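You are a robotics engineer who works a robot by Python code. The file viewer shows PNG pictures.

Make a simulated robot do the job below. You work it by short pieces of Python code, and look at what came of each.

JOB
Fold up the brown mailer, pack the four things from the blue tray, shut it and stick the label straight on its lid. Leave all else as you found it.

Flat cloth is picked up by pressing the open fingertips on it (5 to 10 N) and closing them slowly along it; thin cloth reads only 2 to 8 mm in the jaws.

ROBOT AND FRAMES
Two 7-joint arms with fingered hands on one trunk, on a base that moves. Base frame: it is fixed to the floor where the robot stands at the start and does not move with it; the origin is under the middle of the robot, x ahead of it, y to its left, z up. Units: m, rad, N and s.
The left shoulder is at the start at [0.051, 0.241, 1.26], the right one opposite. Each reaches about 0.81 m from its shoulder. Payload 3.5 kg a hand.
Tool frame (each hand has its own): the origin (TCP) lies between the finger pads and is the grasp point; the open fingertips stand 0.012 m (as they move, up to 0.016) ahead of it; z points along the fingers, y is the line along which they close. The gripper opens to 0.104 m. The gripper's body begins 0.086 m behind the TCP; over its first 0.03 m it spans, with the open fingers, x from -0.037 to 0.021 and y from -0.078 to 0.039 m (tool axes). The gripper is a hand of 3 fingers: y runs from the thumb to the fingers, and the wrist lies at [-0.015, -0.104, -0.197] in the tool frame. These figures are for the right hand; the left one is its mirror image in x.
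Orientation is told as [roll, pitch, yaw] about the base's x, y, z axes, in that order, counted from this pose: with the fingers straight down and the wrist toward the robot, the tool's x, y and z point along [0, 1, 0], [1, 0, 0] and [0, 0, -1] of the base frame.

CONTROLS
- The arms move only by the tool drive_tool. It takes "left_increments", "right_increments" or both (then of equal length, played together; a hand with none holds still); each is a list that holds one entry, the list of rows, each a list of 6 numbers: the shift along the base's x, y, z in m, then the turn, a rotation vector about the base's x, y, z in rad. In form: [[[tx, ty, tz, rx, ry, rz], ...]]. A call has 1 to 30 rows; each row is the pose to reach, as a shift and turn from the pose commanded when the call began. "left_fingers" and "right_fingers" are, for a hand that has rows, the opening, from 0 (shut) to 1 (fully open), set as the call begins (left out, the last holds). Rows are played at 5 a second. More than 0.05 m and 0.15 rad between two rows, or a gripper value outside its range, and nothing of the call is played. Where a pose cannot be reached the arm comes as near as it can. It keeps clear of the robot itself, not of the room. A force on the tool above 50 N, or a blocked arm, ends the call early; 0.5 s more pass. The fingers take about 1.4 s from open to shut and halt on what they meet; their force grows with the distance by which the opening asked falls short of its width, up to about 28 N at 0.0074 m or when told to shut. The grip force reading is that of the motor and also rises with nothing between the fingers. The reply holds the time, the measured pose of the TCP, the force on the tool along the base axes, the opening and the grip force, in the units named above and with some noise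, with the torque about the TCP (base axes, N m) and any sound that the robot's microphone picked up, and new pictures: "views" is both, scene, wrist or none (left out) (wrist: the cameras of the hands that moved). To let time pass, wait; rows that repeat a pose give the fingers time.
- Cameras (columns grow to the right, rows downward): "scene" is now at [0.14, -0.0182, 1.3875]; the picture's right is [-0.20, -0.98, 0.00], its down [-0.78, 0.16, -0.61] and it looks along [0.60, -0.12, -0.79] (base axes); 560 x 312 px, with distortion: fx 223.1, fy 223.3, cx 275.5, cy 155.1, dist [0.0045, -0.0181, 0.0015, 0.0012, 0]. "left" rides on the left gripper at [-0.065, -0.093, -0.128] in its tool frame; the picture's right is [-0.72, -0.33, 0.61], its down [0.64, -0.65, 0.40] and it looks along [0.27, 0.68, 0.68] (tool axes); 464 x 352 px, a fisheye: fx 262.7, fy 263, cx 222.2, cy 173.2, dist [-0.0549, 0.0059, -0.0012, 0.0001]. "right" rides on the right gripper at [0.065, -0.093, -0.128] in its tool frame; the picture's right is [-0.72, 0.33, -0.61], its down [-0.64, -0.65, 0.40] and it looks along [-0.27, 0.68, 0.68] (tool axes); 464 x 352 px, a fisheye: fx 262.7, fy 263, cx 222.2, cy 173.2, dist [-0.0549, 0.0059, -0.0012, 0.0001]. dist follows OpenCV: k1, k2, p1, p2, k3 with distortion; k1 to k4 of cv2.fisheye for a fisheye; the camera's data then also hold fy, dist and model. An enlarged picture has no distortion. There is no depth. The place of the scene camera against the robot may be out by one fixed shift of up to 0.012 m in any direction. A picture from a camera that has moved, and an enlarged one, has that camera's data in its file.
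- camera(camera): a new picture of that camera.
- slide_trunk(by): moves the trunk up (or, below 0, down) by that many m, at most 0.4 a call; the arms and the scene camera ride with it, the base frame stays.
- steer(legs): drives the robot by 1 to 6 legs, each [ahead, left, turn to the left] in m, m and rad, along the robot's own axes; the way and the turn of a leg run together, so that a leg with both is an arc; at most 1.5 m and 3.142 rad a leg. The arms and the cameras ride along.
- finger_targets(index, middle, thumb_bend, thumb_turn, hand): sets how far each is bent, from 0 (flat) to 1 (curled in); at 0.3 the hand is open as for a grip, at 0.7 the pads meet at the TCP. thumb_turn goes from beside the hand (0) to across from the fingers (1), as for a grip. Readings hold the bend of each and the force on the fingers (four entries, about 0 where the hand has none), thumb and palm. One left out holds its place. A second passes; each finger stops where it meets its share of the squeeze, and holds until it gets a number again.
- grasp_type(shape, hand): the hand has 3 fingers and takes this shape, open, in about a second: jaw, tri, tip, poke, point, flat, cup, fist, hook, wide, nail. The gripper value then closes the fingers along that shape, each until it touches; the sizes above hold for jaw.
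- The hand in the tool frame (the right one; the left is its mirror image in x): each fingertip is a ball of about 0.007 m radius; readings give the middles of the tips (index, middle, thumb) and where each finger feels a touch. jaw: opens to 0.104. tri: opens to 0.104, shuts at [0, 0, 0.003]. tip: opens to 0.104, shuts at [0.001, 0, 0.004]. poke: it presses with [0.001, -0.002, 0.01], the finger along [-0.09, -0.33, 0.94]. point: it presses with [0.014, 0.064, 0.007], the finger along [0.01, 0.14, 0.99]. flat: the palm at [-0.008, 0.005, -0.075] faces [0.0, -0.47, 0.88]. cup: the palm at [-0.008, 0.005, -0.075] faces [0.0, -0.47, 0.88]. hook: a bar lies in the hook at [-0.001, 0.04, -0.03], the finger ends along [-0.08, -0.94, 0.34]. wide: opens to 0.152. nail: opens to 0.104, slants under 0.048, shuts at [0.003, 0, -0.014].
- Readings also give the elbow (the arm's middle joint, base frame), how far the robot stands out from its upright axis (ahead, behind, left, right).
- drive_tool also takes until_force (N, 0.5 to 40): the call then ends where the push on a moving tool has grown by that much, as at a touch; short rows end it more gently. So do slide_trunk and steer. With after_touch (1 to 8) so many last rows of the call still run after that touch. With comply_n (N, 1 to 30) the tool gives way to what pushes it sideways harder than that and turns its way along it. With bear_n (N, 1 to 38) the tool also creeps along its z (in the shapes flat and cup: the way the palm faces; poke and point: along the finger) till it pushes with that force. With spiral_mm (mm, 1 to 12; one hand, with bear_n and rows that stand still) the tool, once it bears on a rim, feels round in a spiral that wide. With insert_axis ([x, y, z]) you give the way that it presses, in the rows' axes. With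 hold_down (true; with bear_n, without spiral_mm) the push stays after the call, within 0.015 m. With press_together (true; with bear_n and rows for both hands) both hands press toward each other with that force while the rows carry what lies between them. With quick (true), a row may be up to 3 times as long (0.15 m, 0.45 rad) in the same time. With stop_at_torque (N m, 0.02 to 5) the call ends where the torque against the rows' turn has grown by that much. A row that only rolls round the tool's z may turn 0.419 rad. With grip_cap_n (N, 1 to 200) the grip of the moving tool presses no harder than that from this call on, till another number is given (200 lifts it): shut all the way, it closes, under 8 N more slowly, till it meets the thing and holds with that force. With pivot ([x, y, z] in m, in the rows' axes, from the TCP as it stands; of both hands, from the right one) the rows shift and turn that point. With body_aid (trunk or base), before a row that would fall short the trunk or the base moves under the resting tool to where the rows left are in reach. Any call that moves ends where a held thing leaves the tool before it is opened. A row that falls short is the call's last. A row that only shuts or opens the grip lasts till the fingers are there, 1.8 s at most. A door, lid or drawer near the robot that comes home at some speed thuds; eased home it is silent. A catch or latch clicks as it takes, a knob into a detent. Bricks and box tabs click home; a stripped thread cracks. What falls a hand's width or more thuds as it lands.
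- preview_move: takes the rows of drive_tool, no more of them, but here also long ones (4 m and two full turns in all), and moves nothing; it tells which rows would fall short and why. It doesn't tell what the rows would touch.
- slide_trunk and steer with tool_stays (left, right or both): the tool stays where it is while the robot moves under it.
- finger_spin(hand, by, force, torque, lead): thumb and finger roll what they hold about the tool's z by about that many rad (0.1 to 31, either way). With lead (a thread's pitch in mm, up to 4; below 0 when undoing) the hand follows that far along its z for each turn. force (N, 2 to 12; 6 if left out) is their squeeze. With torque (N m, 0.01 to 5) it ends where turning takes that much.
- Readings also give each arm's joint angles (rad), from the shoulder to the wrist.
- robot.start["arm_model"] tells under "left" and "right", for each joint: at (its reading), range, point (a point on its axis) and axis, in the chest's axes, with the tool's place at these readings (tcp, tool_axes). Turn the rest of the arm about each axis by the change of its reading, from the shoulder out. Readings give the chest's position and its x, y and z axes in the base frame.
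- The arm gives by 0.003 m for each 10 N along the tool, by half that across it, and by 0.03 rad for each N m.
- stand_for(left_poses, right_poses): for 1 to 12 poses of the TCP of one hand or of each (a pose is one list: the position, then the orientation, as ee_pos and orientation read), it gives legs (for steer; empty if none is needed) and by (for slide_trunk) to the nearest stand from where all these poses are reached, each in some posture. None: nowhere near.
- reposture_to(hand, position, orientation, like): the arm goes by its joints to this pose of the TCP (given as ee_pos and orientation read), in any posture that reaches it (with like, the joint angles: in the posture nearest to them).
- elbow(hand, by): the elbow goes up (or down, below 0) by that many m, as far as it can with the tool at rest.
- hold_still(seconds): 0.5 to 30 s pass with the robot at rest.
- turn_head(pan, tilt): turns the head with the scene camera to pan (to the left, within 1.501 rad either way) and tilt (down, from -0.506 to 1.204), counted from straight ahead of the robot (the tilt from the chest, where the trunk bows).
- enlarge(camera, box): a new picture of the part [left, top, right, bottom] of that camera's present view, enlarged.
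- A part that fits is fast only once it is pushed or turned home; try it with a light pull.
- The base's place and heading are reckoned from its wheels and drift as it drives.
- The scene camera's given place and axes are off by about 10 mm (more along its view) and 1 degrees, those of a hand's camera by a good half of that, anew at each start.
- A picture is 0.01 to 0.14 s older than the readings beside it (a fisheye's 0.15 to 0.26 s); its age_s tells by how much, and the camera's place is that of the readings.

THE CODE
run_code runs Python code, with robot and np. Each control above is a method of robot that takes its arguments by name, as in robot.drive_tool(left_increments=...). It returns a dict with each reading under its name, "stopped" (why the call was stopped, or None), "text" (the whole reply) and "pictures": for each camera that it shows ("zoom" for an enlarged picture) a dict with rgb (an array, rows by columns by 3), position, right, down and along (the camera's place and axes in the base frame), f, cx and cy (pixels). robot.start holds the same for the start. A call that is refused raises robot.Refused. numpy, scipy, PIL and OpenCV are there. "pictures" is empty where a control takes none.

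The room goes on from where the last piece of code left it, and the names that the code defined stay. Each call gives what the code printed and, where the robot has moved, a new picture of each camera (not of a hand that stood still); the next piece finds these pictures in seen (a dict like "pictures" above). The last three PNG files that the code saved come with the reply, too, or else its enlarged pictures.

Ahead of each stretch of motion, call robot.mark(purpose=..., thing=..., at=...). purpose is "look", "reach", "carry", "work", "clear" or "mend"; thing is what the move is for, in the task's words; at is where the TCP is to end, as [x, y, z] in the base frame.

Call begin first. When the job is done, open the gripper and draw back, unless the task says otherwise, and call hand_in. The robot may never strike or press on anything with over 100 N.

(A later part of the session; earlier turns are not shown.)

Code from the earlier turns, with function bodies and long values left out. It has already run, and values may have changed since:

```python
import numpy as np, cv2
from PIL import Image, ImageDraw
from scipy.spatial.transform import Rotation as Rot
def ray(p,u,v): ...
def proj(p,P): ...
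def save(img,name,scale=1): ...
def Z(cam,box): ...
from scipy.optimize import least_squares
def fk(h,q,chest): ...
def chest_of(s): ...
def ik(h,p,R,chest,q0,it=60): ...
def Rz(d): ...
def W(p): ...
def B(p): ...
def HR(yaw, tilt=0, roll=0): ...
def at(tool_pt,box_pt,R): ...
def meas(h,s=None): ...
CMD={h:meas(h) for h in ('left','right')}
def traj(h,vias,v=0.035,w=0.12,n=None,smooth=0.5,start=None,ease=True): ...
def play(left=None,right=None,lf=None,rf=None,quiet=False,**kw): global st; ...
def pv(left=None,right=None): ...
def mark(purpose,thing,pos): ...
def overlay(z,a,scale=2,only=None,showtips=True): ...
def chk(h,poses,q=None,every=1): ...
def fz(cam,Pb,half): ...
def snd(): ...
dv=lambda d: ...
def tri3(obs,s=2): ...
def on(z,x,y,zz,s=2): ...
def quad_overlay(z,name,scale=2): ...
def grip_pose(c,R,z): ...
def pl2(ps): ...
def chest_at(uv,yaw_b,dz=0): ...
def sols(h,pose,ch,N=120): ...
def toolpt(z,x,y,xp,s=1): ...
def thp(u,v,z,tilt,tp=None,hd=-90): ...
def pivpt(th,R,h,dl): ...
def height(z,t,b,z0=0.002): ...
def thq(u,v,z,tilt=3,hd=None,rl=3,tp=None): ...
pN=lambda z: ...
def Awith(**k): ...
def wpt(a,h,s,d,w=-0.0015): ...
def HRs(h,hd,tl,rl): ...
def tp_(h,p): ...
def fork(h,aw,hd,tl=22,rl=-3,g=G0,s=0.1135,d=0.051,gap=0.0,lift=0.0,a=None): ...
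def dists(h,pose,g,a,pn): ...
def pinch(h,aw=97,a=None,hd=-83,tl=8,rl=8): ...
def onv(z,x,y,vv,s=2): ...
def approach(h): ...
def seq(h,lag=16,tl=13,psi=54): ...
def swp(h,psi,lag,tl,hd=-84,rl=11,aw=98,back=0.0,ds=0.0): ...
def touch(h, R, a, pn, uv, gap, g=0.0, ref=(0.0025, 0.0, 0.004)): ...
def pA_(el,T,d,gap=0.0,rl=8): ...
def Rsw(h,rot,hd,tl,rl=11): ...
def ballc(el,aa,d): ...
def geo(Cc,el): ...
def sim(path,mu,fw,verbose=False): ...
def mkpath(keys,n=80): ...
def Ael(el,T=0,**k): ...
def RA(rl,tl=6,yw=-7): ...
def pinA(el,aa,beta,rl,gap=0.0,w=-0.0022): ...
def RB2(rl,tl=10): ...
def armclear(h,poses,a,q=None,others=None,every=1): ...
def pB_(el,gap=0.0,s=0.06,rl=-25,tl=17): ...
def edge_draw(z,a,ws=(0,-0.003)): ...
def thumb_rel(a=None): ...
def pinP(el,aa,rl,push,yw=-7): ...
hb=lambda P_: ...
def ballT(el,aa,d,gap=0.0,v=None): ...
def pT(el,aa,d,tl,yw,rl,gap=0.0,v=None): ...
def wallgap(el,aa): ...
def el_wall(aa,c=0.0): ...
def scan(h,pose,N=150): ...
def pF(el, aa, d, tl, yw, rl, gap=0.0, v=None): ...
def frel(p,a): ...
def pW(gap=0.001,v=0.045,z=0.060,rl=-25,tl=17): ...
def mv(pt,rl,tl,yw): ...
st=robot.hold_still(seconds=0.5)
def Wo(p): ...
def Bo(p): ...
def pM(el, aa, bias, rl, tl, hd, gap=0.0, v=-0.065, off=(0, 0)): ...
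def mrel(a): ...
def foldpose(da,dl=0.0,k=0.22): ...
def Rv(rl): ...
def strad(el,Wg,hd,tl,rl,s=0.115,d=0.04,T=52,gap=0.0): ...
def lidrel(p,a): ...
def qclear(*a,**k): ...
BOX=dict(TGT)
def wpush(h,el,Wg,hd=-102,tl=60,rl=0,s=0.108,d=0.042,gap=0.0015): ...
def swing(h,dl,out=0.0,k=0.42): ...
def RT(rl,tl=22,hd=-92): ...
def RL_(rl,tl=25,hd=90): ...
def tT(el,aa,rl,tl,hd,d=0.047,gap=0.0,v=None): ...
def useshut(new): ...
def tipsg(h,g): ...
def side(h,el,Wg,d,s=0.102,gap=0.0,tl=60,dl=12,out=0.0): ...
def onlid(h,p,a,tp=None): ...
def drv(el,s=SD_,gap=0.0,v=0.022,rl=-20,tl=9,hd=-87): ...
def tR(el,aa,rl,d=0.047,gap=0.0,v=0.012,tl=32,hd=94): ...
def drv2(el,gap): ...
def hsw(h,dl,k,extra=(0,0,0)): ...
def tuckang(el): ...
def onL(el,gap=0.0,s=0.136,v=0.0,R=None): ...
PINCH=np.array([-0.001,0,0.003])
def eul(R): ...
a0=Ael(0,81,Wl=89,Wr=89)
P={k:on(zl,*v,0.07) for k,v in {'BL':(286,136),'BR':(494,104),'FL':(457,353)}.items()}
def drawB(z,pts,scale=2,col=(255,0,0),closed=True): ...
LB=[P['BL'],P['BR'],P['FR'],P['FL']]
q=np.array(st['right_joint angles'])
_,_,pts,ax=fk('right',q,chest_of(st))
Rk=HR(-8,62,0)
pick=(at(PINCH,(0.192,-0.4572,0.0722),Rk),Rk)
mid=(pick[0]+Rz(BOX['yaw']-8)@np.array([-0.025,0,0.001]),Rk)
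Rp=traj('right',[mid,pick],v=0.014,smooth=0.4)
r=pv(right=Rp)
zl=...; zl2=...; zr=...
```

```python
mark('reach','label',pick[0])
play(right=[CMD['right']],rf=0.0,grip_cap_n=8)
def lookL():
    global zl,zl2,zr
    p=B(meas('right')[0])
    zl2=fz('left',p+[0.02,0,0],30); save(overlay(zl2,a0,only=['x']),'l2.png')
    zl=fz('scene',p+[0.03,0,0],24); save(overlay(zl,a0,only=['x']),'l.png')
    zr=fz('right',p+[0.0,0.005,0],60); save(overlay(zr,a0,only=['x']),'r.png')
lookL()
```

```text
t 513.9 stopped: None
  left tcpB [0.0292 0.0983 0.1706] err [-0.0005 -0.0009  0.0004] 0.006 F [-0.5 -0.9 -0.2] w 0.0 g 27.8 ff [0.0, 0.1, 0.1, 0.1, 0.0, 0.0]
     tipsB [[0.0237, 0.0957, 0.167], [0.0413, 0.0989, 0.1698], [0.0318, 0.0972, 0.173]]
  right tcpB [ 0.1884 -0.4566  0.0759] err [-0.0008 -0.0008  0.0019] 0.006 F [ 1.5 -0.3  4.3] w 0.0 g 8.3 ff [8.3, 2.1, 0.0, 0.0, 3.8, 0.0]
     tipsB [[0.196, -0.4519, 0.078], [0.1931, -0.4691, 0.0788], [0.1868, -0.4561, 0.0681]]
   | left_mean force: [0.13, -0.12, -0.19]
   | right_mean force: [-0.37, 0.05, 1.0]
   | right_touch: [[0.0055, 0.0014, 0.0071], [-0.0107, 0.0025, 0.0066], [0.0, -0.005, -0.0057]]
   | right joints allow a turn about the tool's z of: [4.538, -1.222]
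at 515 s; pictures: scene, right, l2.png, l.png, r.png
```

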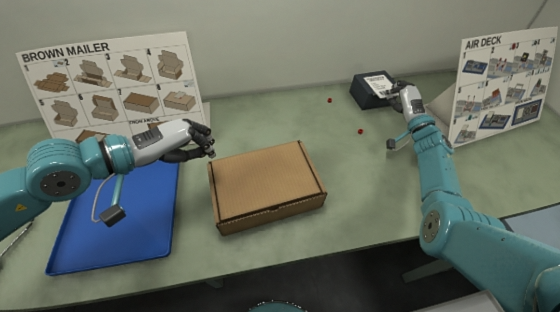

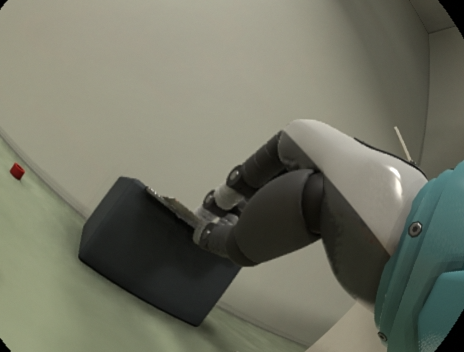

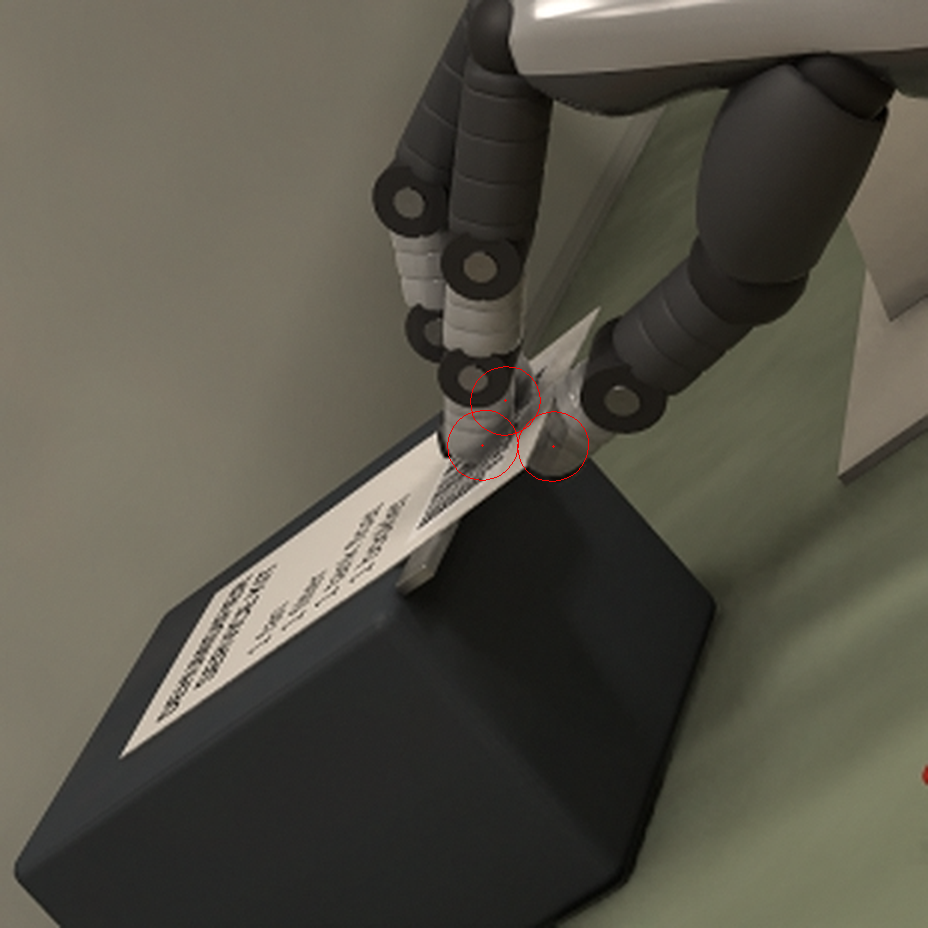

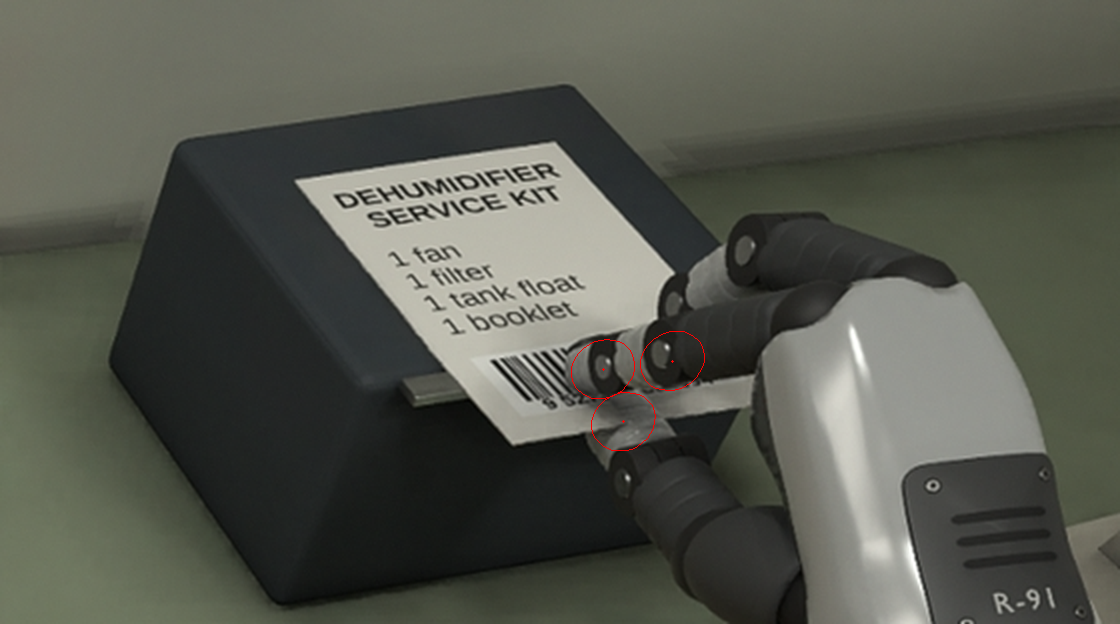

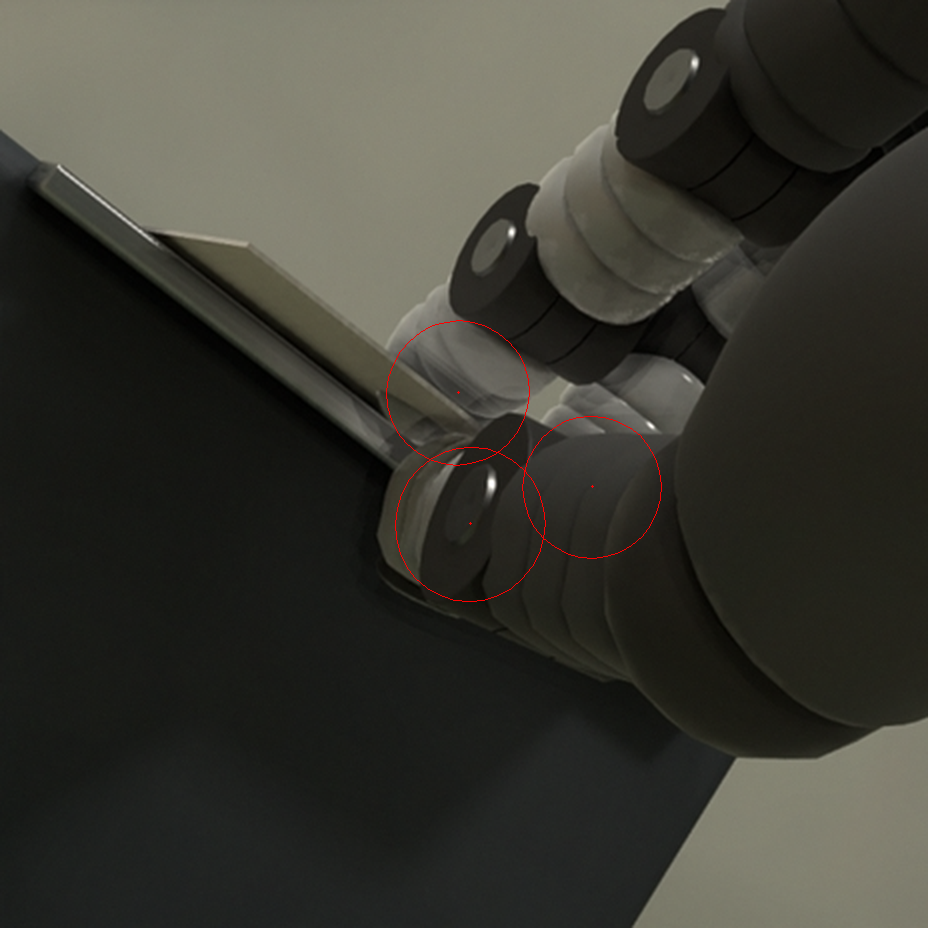

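```python
p,R=meas('right'); p=p+np.array([0,0,-0.001]); R=CMD['right'][1]
Rp=[(p+dv(d_),R) for d_ in ((0,0,0.003),(0.0003,0,0.008),(0.001,0,0.013),(0.002,0,0.018),(0.003,0,0.023),(0.004,0,0.028))]
mark('carry','label',Rp[-1][0])
play(right=Rp); snd(); lookL()
```

```text
t 516.7 stopped: None
  left tcpB [0.0293 0.0982 0.1705] err [-0.0004 -0.0011  0.0003] 0.004 F [-0.3 -0.1  0. ] w 0.0 g 27.6 ff [0.0, 0.1, 0.1, 0.1, 0.0, 0.0]
     tipsB [[0.0235, 0.0971, 0.1667], [0.0388, 0.0958, 0.1697], [0.0314, 0.0964, 0.1721]]
  right tcpB [ 0.1925 -0.458   0.1042] err [ 0.0001 -0.0014  0.0013] 0.006 F [-0.1 -0.1  0.3] w 0.0 g 8.1 ff [4.9, 2.2, 0.1, 0.0, 7.2, 0.0]
     tipsB [[0.1982, -0.4521, 0.1053], [0.1958, -0.4697, 0.107], [0.1903, -0.4575, 0.0972]]
   | right_touch: [[0.007, -0.0025, 0.0034], [-0.0109, 0.0001, 0.0027], [0.0009, -0.0023, 0.0034]]
   | right joints allow a turn about the tool's z of: [4.538, -4.189]
SOUND: []
at 517 s; pictures: scene, right, l2.png, l.png, r.png
```

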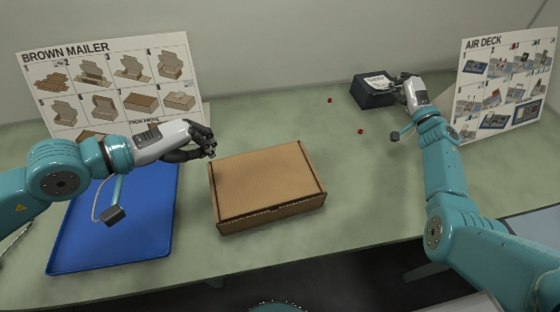

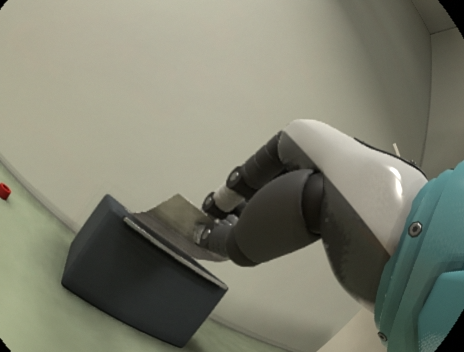

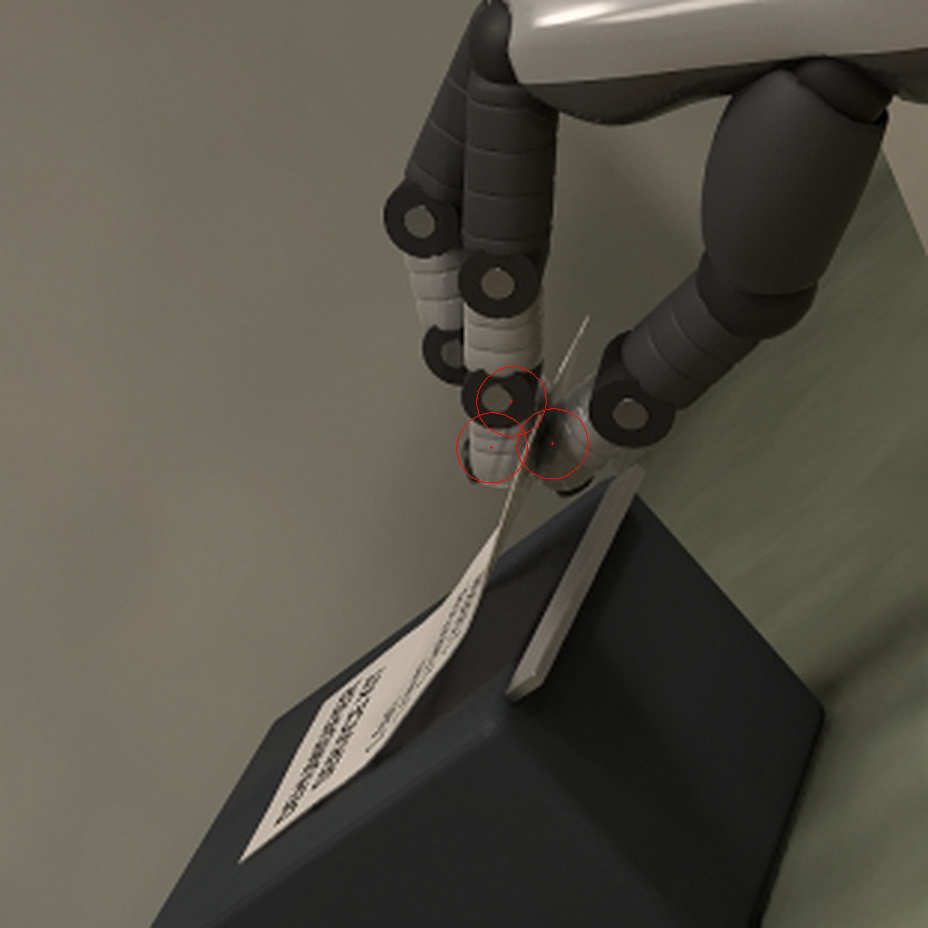

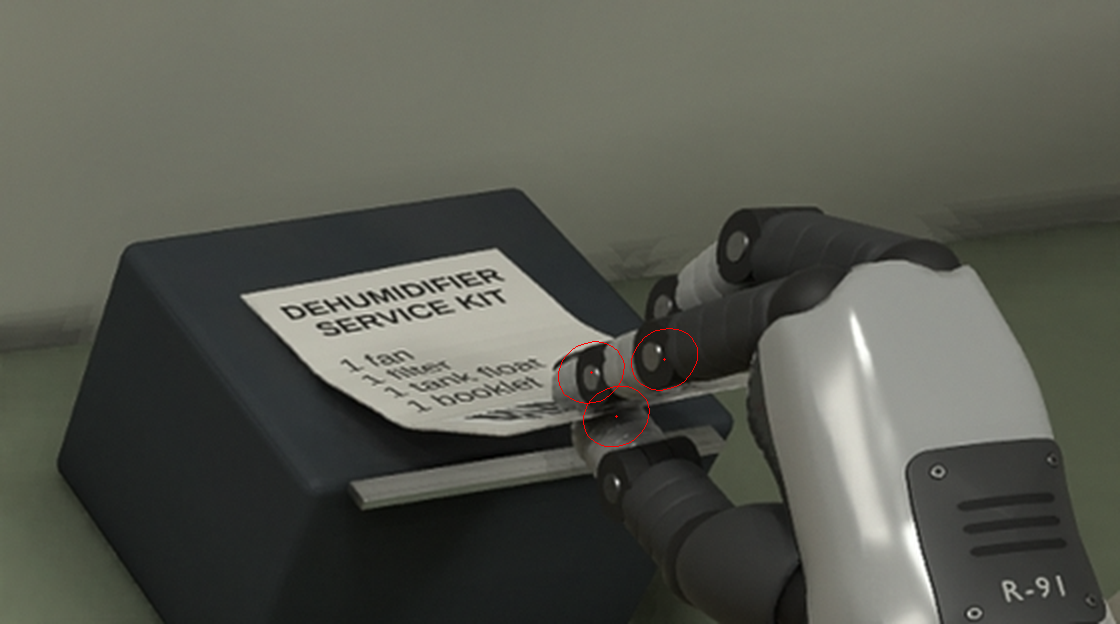

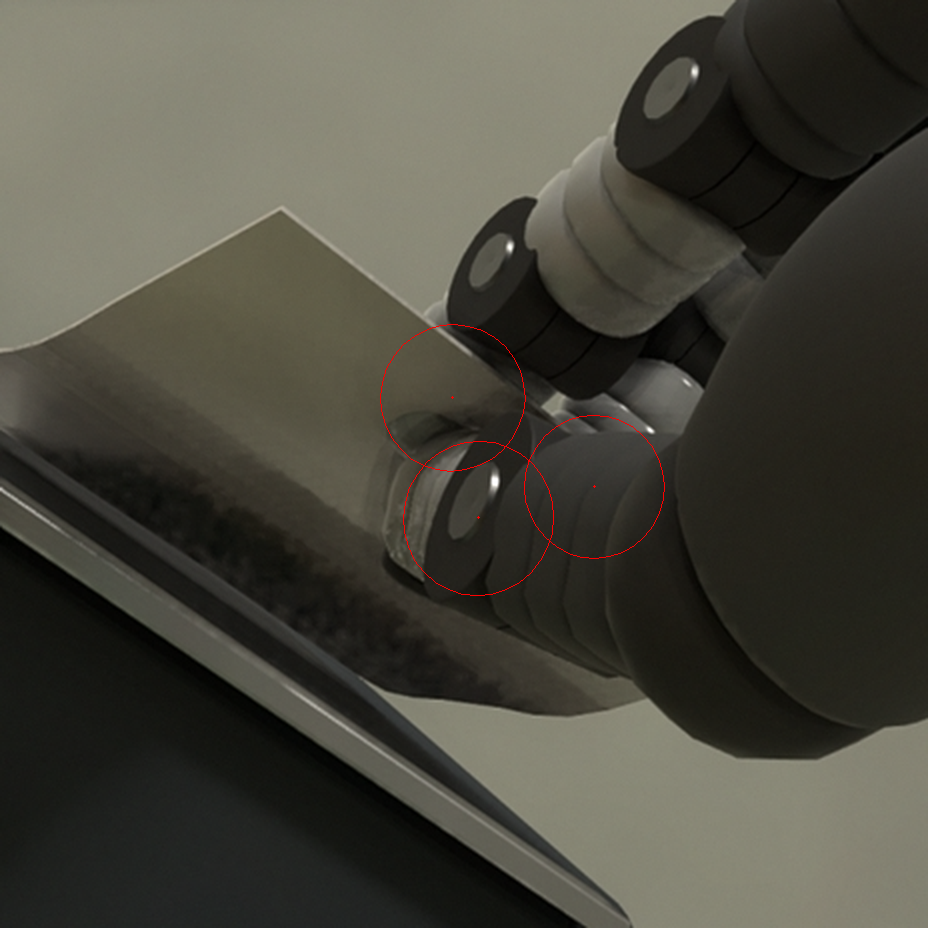

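```python
for nm,obs in {'BL':[(zl,240,294),(zl2,240,862)],'J2':[(zl,318,372),(zl2,375,757)],'J1':[(zl,405,428),(zl2,470,632)],'FL':[(zl,503,437),(zr,282,207)],'J1r':[(zl,405,428),(zr,37,347)]}.items():
    X,rs=tri3(obs); print(nm,B(X).round(4),rs)
print(on(zl,240,294,0.0724),on(zl,497,249,0.0724))
```

```text
BL [ 0.2878 -0.4196  0.0748] [0.3, 0.3]
J2 [ 0.2486 -0.4196  0.0764] [1.2, 1.2]
J1 [ 0.2137 -0.4197  0.085 ] [0.3, 0.3]
FL [ 0.1818 -0.419   0.1059] [1.2, 1.2]
J1r [ 0.2137 -0.4202  0.0856] [0.9, 0.9]
[ 0.2912 -0.4222  0.0724] [ 0.2901 -0.4988  0.0724]
at 517 s; pictures: none, as the robot has not moved
```

```python
p,R=CMD['right']
Rp=traj('right',[(p+dv((0.004,0,0.03)),R),(p+dv((0.0,0.01,0.07)),HR(-8,64,0)),(p+dv((-0.02,0.04,0.09)),HR(-7,66,0))],v=0.016,smooth=0.6)
chk('right',Rp,every=20); r=pv(right=Rp)
if 'every row' in r['text']:
    mark('carry','label',Rp[-1][0])
    play(right=Rp+[Rp[-1]]); snd()
def lookL(hs=(40,28,130)):
    global zl,zl2,zr
    p=B(meas('right')[0])
    zl2=fz('left',p+[0.035,0,-0.03],hs[0]); save(overlay(zl2,a0,only=['x']),'l2.png')
    zl=fz('scene',p+[0.035,0,-0.03],hs[1]); save(overlay(zl,a0,only=['x']),'l.png')
    zr=fz('right',p+[0.02,0.005,-0.02],hs[2]); save(overlay(zr,a0,only=['x']),'r.png')
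lookL((40,30,90))
```

```text
0 0.0001 [ 0.53  0.33  0.45  1.01 -1.07  0.53  1.19] elb [-0.25 -0.27  0.15] wr [-0.03  -0.44   0.111] cam [ 0.048 -0.37   0.089]
8 0.0002 [ 0.33  0.43  0.27  1.47 -1.16  0.25  1.57] elb [-0.3  -0.29  0.14] wr [-0.05  -0.405  0.178] cam [ 0.027 -0.334  0.161]
PREVIEW 9 rows: every row is in reach
right fingertips at the last pose, as now bent (base frame): [[0.98, -0.196, 0.996], [0.984, -0.213, 0.998], [0.976, -0.204, 0.988]]
t 518.8 stopped: None
  left tcpB [0.0295 0.0982 0.1704] err [-0.0003 -0.001   0.0002] 0.004 F [-0.6  1.4  0.3] w 0.0 g 28.2 ff [0.0, 0.1, 0.1, 0.0, 0.0, 0.0]
     tipsB [[0.0236, 0.0972, 0.1666], [0.0389, 0.0959, 0.1696], [0.0316, 0.0965, 0.172]]
  right tcpB [ 0.173  -0.4164  0.1939] err [0.0006 0.0008 0.0005] 0.007 F [ 0.4 -0.6  0.8] w 0.0 g 7.7 ff [4.8, 2.3, 0.1, 0.0, 7.2, 0.1]
     tipsB [[0.1785, -0.4104, 0.1953], [0.1765, -0.428, 0.197], [0.1713, -0.416, 0.1868]]
   | right_touch: [[0.0066, -0.0021, 0.0042], [-0.0115, -0.0001, 0.0032], [0.0016, -0.0019, 0.0027]]
   | right joints allow a turn about the tool's z of: [5.236, -4.363]
SOUND: []
at 519 s; pictures: scene, right, l2.png, l.png, r.png
```

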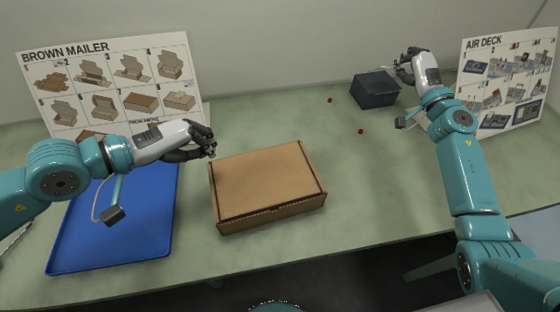

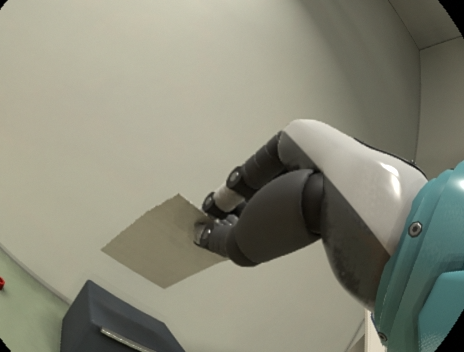

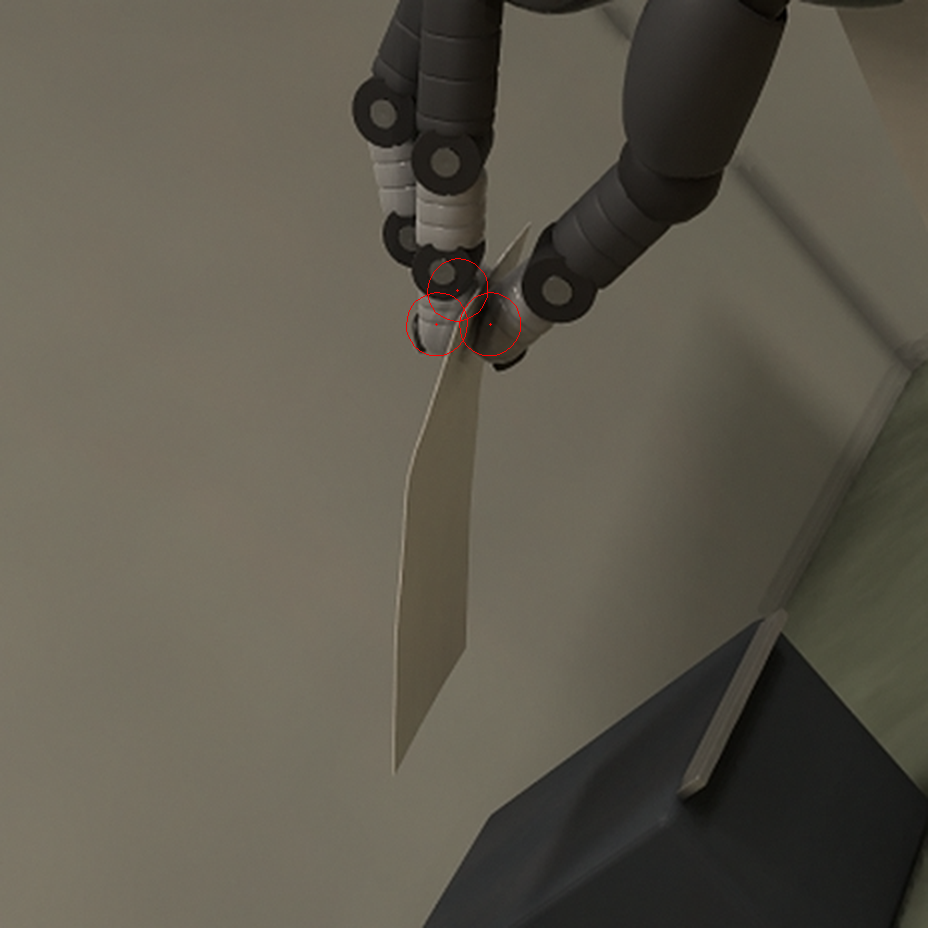

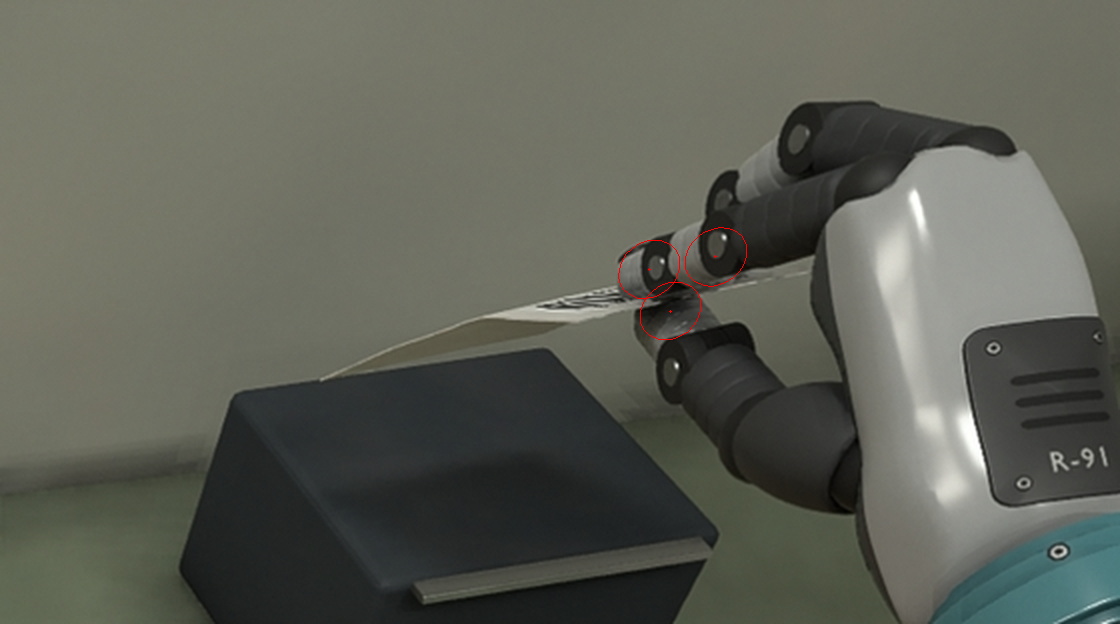

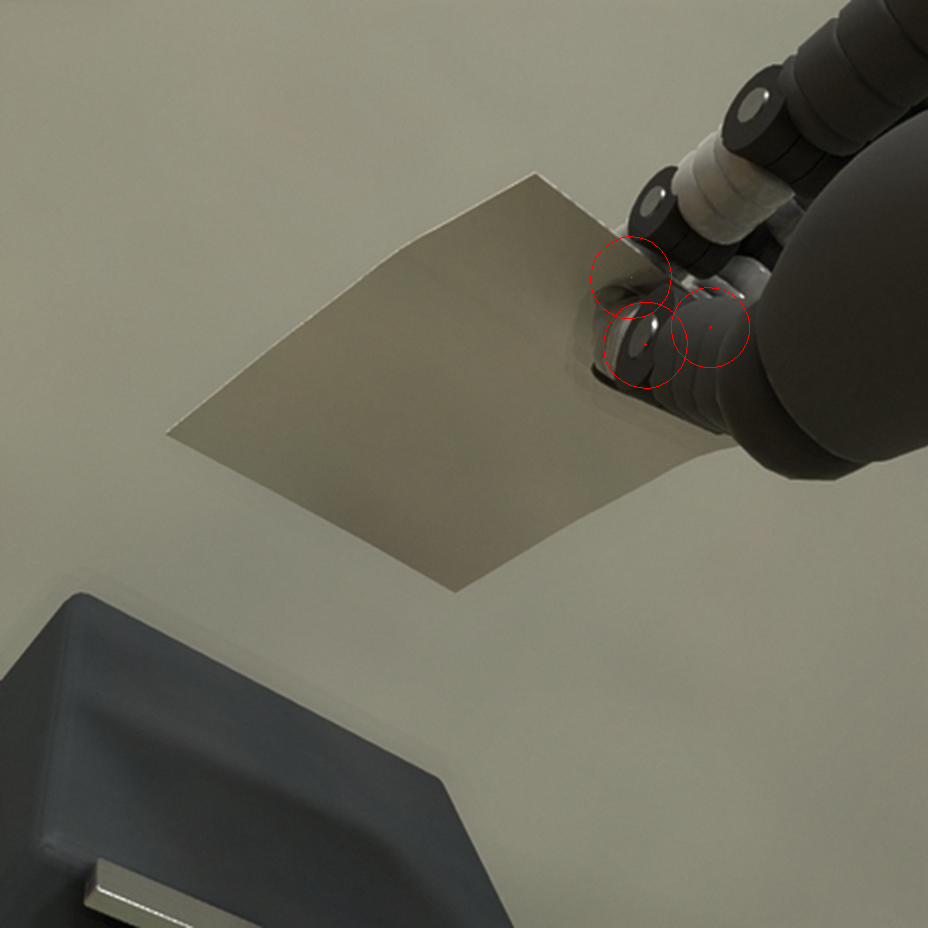

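```python
LW,LS=0.076,0.038
def labpts(x,pose):
    # x: near-edge middle (tool, 3), rotvec (3) of the first strip relative to a nominal frame, two hinge angles
    R0=np.array([[0,0,1],[1,0,0],[0,1,0]],float).T   # columns: along, left, up in tool axes
    Rl=Rot.from_rotvec(x[3:6]).as_matrix()@R0; out={}; c=np.array(x[:3],float); an=0
    for i,nm in enumerate(('F','J1','J2','B')):
        for s_,sg in (('L',1),('R',-1),('C',0)): out[nm+s_]=pose[0]+pose[1]@(c+Rl[:,1]*sg*LW/2)
        if i<3:
            if i>0: an+=x[5+i]
            c=c+LS*(np.cos(an)*Rl[:,0]-np.sin(an)*Rl[:,2])
    return out
def fitlab(obs,x0,pose,wt=None):
    def rs(x):
        P=labpts(x,pose); r=[]
        for z_,px,py,nm in obs:
            o,d=ray(z_,(px+.5)/2-.5,(py+.5)/2-.5); v=P[nm]-o; r+=list((v-d*(v@d))*1000*(2.0 if z_.get('cam')=='right' else 1))
        return r
    s=least_squares(rs,x0); print('x',s.x[:3].round(4),np.degrees(s.x[3:]).round(1),'res',np.linalg.norm(s.fun.reshape(-1,3),axis=1).round(1)); return s.x
obs=[(zr,535,173,'FL'),(zr,407,244,'J1L'),(zr,165,435,'BL'),(zr,455,593,'BR'),(zr,693,458,'J1R'),
     (zl2,529,223,'FR'),(zl2,409,470,'J1L'),(zl2,395,630,'J2L'),(zl2,394,774,'BL'),(zl2,466,648,'BR'),
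     (zl,572,322,'FL'),(zl,487,317,'J1L'),(zl,319,381,'BL')]
XL=fitlab(obs,[0,0,-0.01,0,0,0,0.1,0.05],meas('right'))
P=labpts(XL,meas('right')); 
for k,v in P.items(): print(k,B(v).round(4))
e=B(P['BL'])-B(P['BR']); print('edge yaw',np.degrees(np.arctan2(-e[0],e[1])),'roll',np.degrees(np.arcsin(e[2]/LW)))
zb=fz('scene',(0.0,0,0.07),55); save(overlay(zb,Ael(-2,80,Wl=89,Wr=89),only=['L','F']),'b.png')
zp=Z('scene',[105,105,215,167]); save(zp['rgb'],'p.png',2)
lc=fz('left',(0.25,0.30,0.03),70); save(lc['rgb'],'lc.png',2)
```

```text
x [-0.0021 -0.0024 -0.0106] [ 2.8  6.6 -4.9 16.8 -0.5] res [0.5 2.2 2.  1.4 3.1 0.9 2.  0.1 1.3 1.6 2.3 1.1 1.1]
FL [ 0.1614 -0.3793  0.1952]
FR [ 0.1629 -0.4552  0.1969]
FC [ 0.1622 -0.4172  0.196 ]
J1L [ 0.1953 -0.379   0.1779]
J1R [ 0.1967 -0.455   0.1796]
J1C [ 0.196  -0.417   0.1788]
J2L [ 0.2227 -0.3791  0.1516]
J2R [ 0.2241 -0.4551  0.1533]
J2C [ 0.2234 -0.4171  0.1525]
BL [ 0.2504 -0.3792  0.1255]
BR [ 0.2518 -0.4552  0.1273]
BC [ 0.2511 -0.4172  0.1264]
edge yaw 1.072841913811035 roll -1.3151373749607465
at 519 s; pictures: b.png, p.png, lc.png
```

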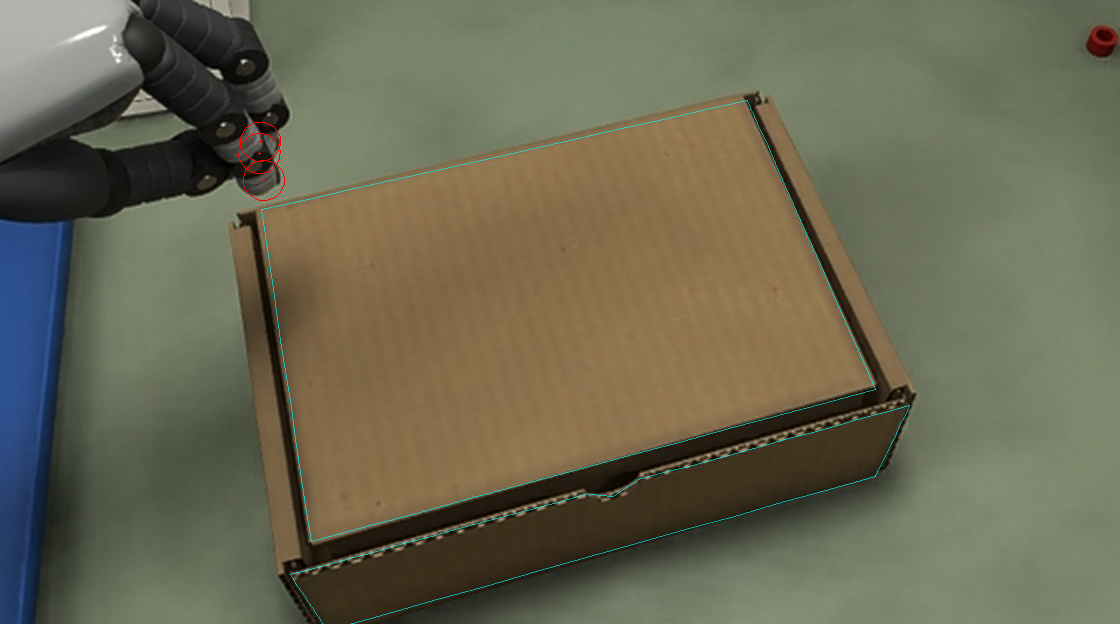

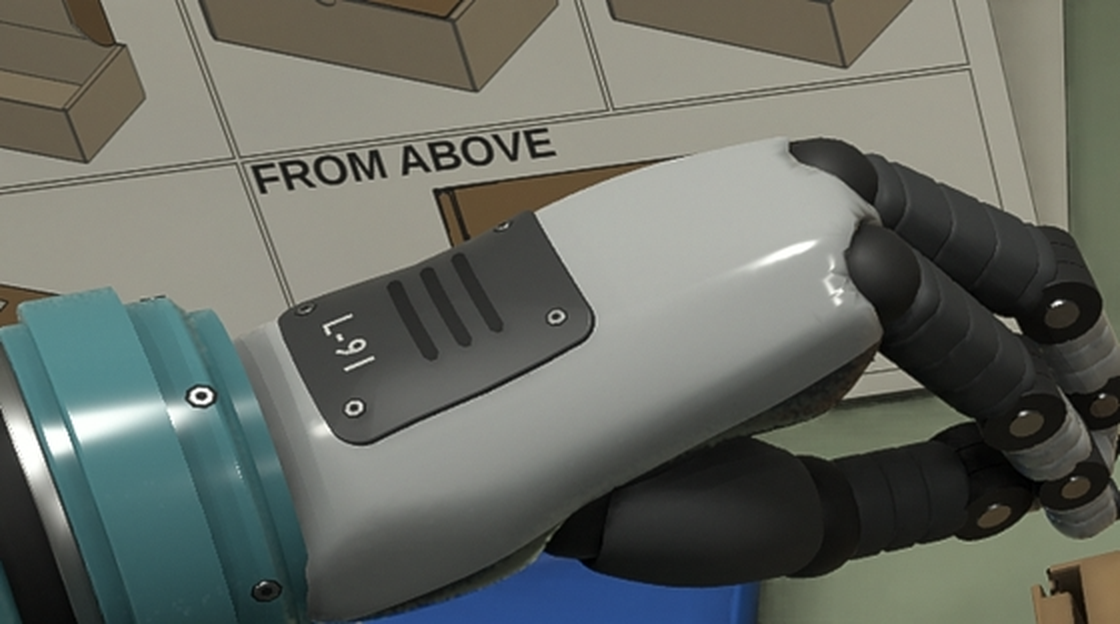

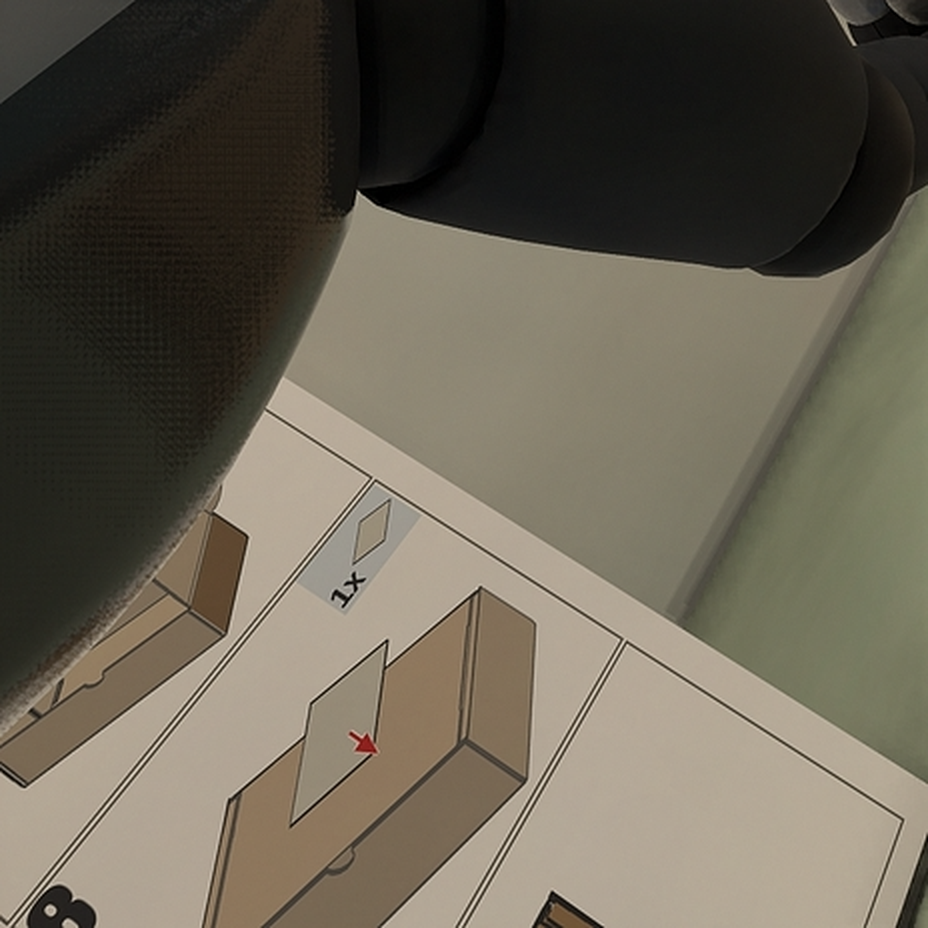

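```python
import cv2
H_=cv2.getPerspectiveTransform(np.float32([(63,42),(219,24),(242,115),(92,136)]),np.float32([(0.081,0.125),(0.081,-0.125),(-0.081,-0.125),(-0.081,0.125)]))
print(cv2.perspectiveTransform(np.float32([[(134,48),(181,43),(198,110),(152,115)]]),H_)[0].round(4))
def lidz(u): return 0.0765-(0.0833-u)*np.tan(np.radians(2.0))
def handfor(R,far):
    P=labpts(XL,(np.zeros(3),R)); return (W(far)-P['BC'],R)
Rh=HR(-7.5,68,0)
hov=handfor(Rh,(0.0625,-0.021,lidz(0.0625)+0.02)); print(B(hov[0]))
low=(W((-0.038,-0.021,0.10)),Rh)
Rp=traj('right',[(W((0.03,-0.2,0.2)),Rh),hov,low],v=0.04)
r=pv(right=Rp); chk('right',Rp,every=3)
ch=chest_of(st); hd=st['robot x, y, heading'][2]
for back,left in ((0.12,0.0),(0.17,0.03),(0.17,0.08)):
    d=np.array([-back*np.cos(hd)-left*np.sin(hd),-back*np.sin(hd)+left*np.cos(hd),0]); c2=(ch[0]+d,ch[1])
    q=np.array(st['right_joint angles'])
    for p,R in traj('right',[hov,low],start=(CMD['right'][0]+d,CMD['right'][1]),v=0.03):
        q,e,pts=ik('right',p,R,c2,q,100)
    print(back,left,round(e,4),q.round(2),'elb',B(pts[3]).round(2),'wr',B(pts[5]).round(3),'base',B(np.r_[st['robot x, y, heading'][:2],0]+d).round(3))
    q=np.array(st['left_joint angles'])
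    for p,R in traj('left',[(W((0.044,-0.021,0.085)),HR(-60,35,0))],start=(CMD['left'][0]+d,CMD['left'][1]),v=0.03):
        q,e,pts=ik('left',p,R,c2,q,100)
    print('    left',round(e,4),q.round(2),'elb',B(pts[3]).round(2))
```

```text
[[ 0.0577  0.0199]
 [ 0.0567 -0.056 ]
 [-0.0615 -0.0545]
 [-0.0592  0.0216]]
[-0.0181 -0.0189  0.1603]
PREVIEW 14 rows: every row is in reach
right fingertips at the last pose, as now bent (base frame): [[0.641, 0.098, 0.903], [0.645, 0.08, 0.905], [0.637, 0.09, 0.894]]
0 0.0000 [ 0.26  0.44  0.24  1.57 -1.19  0.18  1.64] elb [-0.32 -0.29  0.14] wr [-0.061 -0.388  0.179] cam [ 0.016 -0.317  0.161]
3 0.0000 [-0.04  0.54  0.01  2.   -1.18 -0.25  1.68] elb [-0.4  -0.31  0.14] wr [-0.126 -0.288  0.178] cam [-0.048 -0.217  0.161]
6 0.0001 [-0.23  0.41 -0.16  2.28 -1.31 -0.43  1.52] elb [-0.45 -0.26  0.13] wr [-0.189 -0.187  0.175] cam [-0.11  -0.117  0.16 ]
9 0.0000 [-0.29  0.19 -0.47  2.25 -1.74 -0.53  1.57] elb [-0.47 -0.19  0.12] wr [-0.221 -0.076  0.153] cam [-0.143 -0.005  0.138]
12 0.0000 [-0.27  0.16 -0.72  2.   -2.06 -0.8   1.8 ] elb [-0.48 -0.18  0.12] wr [-0.254 -0.006  0.096] cam [-0.176  0.064  0.08 ]
13 0.0000 [-0.27  0.18 -0.74  1.94 -2.1  -0.85  1.87] elb [-0.47 -0.18  0.12] wr [-0.26  -0.007  0.077] cam [-0.182  0.063  0.062]
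0.12 0.0 0.0 [ 0.05  0.09 -0.63  1.71 -1.92 -0.72  1.84] elb [-0.5  -0.15  0.1 ] wr [-0.26  -0.007  0.077] base [-0.541  0.101 -0.802]
    left 0.0001 [ 0.97  0.27 -1.13  1.29 -1.97  0.3   2.8 ] elb [-0.22  0.37  0.21]
0.17 0.03 0.0 [ 0.15  0.1  -0.54  1.61 -1.9  -0.64  1.92] elb [-0.51 -0.13  0.1 ] wr [-0.26  -0.007  0.077] base [-0.588  0.135 -0.802]
    left 0.0002 [ 1.06  0.04 -1.06  0.87 -1.48  0.34  2.22] elb [-0.25  0.34  0.23]
0.17 0.08 0.0 [ 0.11  0.18 -0.44  1.67 -1.92 -0.55  2.  ] elb [-0.52 -0.1   0.1 ] wr [-0.26  -0.007  0.077] base [-0.584  0.185 -0.802]
    left 0.0001 [ 1.09 -0.14 -0.99  0.65 -1.45  0.34  2.08] elb [-0.25  0.33  0.25]
at 519 s; pictures: scene
```

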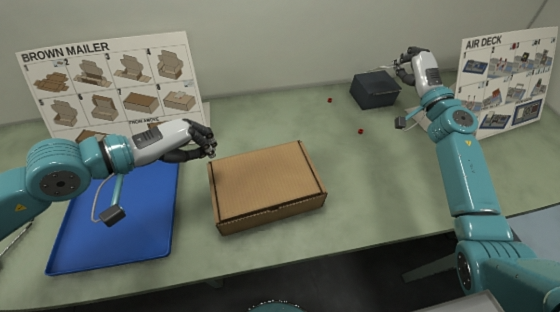

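```python
VT=-0.019
hov=handfor(Rh,(0.0625,VT,lidz(0.0625)+0.015))
r=pv(right=traj('right',[hov,low,(W((-0.07,VT,0.105)),Rh),(W((-0.07,-0.15,0.16)),HR(20,50,0))],v=0.045))
ok1='every row' in r['text']
Rp=traj('right',[(W((0.02,-0.20,0.20)),Rh),(hov[0]+dv((0,-0.04,0.02)),Rh),hov],v=[0.038,0.035,0.02],smooth=0.8)
print([B(labpts(XL,p)['BC']).round(3).tolist() for p in Rp])
r=pv(right=Rp)
if ok1 and 'every row' in r['text']:
    mark('carry','label',hov[0])
    play(right=Rp+[Rp[-1]]); snd()
    p=B(meas('right')[0])
    zl2=fz('left',p+[0.035,0,-0.04],120); zl=fz('scene',(0.0,-0.02,0.10),55); zr=fz('right',p+[0.02,0.005,-0.02],90)
    def LBp(x=None):
        P=labpts(XL if x is None else x,meas('right')); return [B(P[k]) for k in ('FL','J1L','J2L','BL','BR','J2R','J1R','FR')]
    TG=[(u,v,lidz(u)) for u,v in ((0.0625,VT+0.038),(0.0625,VT-0.038),(-0.0515,VT-0.038),(-0.0515,VT+0.038))]
    save(drawB(zl,[LBp(),TG],closed=False),'l.png'); save(drawB(zl2,[LBp(),TG],closed=False),'l2.png'); save(drawB(zr,[LBp()],closed=False),'r.png')
```

```text
PREVIEW 18 rows: every row is in reach
right fingertips at the last pose, as now bent (base frame): [[0.653, -0.033, 0.961], [0.666, -0.047, 0.963], [0.652, -0.044, 0.955]]
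[[0.24, -0.403, 0.127], [0.22, -0.373, 0.128], [0.199, -0.343, 0.129], [0.178, -0.314, 0.131], [0.157, -0.284, 0.132], [0.137, -0.254, 0.133], [0.117, -0.224, 0.134], [0.101, -0.193, 0.133], [0.09, -0.161, 0.128], [0.081, -0.129, 0.123], [0.073, -0.097, 0.117], [0.066, -0.069, 0.111], [0.063, -0.046, 0.103], [0.063, -0.028, 0.095], [0.063, -0.019, 0.091]]
PREVIEW 15 rows: every row is in reach
right fingertips at the last pose, as now bent (base frame): [[0.658, 0.109, 0.958], [0.662, 0.091, 0.96], [0.654, 0.101, 0.949]]
t 522.3 stopped: None
  left tcpB [0.0294 0.0981 0.1708] err [-0.0003 -0.0011  0.0006] 0.006 F [-0.   0.5  1.6] w 0.0 g 28.2 ff [0.0, 0.0, 0.0, 0.0, 0.0, 0.0]
     tipsB [[0.0236, 0.0971, 0.167], [0.0388, 0.0957, 0.17], [0.0315, 0.0964, 0.1725]]
  right tcpB [-0.0175 -0.0167  0.156 ] err [0.0006 0.0002 0.0007] 0.005 F [-0.1  0.1 -0.8] w 0.0 g 8.6 ff [4.9, 1.9, 0.0, 0.1, 6.3, 0.1]
     tipsB [[-0.0126, -0.0118, 0.1572], [-0.0143, -0.0283, 0.1594], [-0.0189, -0.0163, 0.1488]]
   | right_touch: [[0.0048, -0.0018, 0.0036], [-0.012, -0.0001, 0.0027], [-0.0003, -0.0022, 0.004]]
   | right joints allow a turn about the tool's z of: [0.175, -1.571]
SOUND: []
at 522 s; pictures: scene, right, l.png, l2.png, r.png
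```

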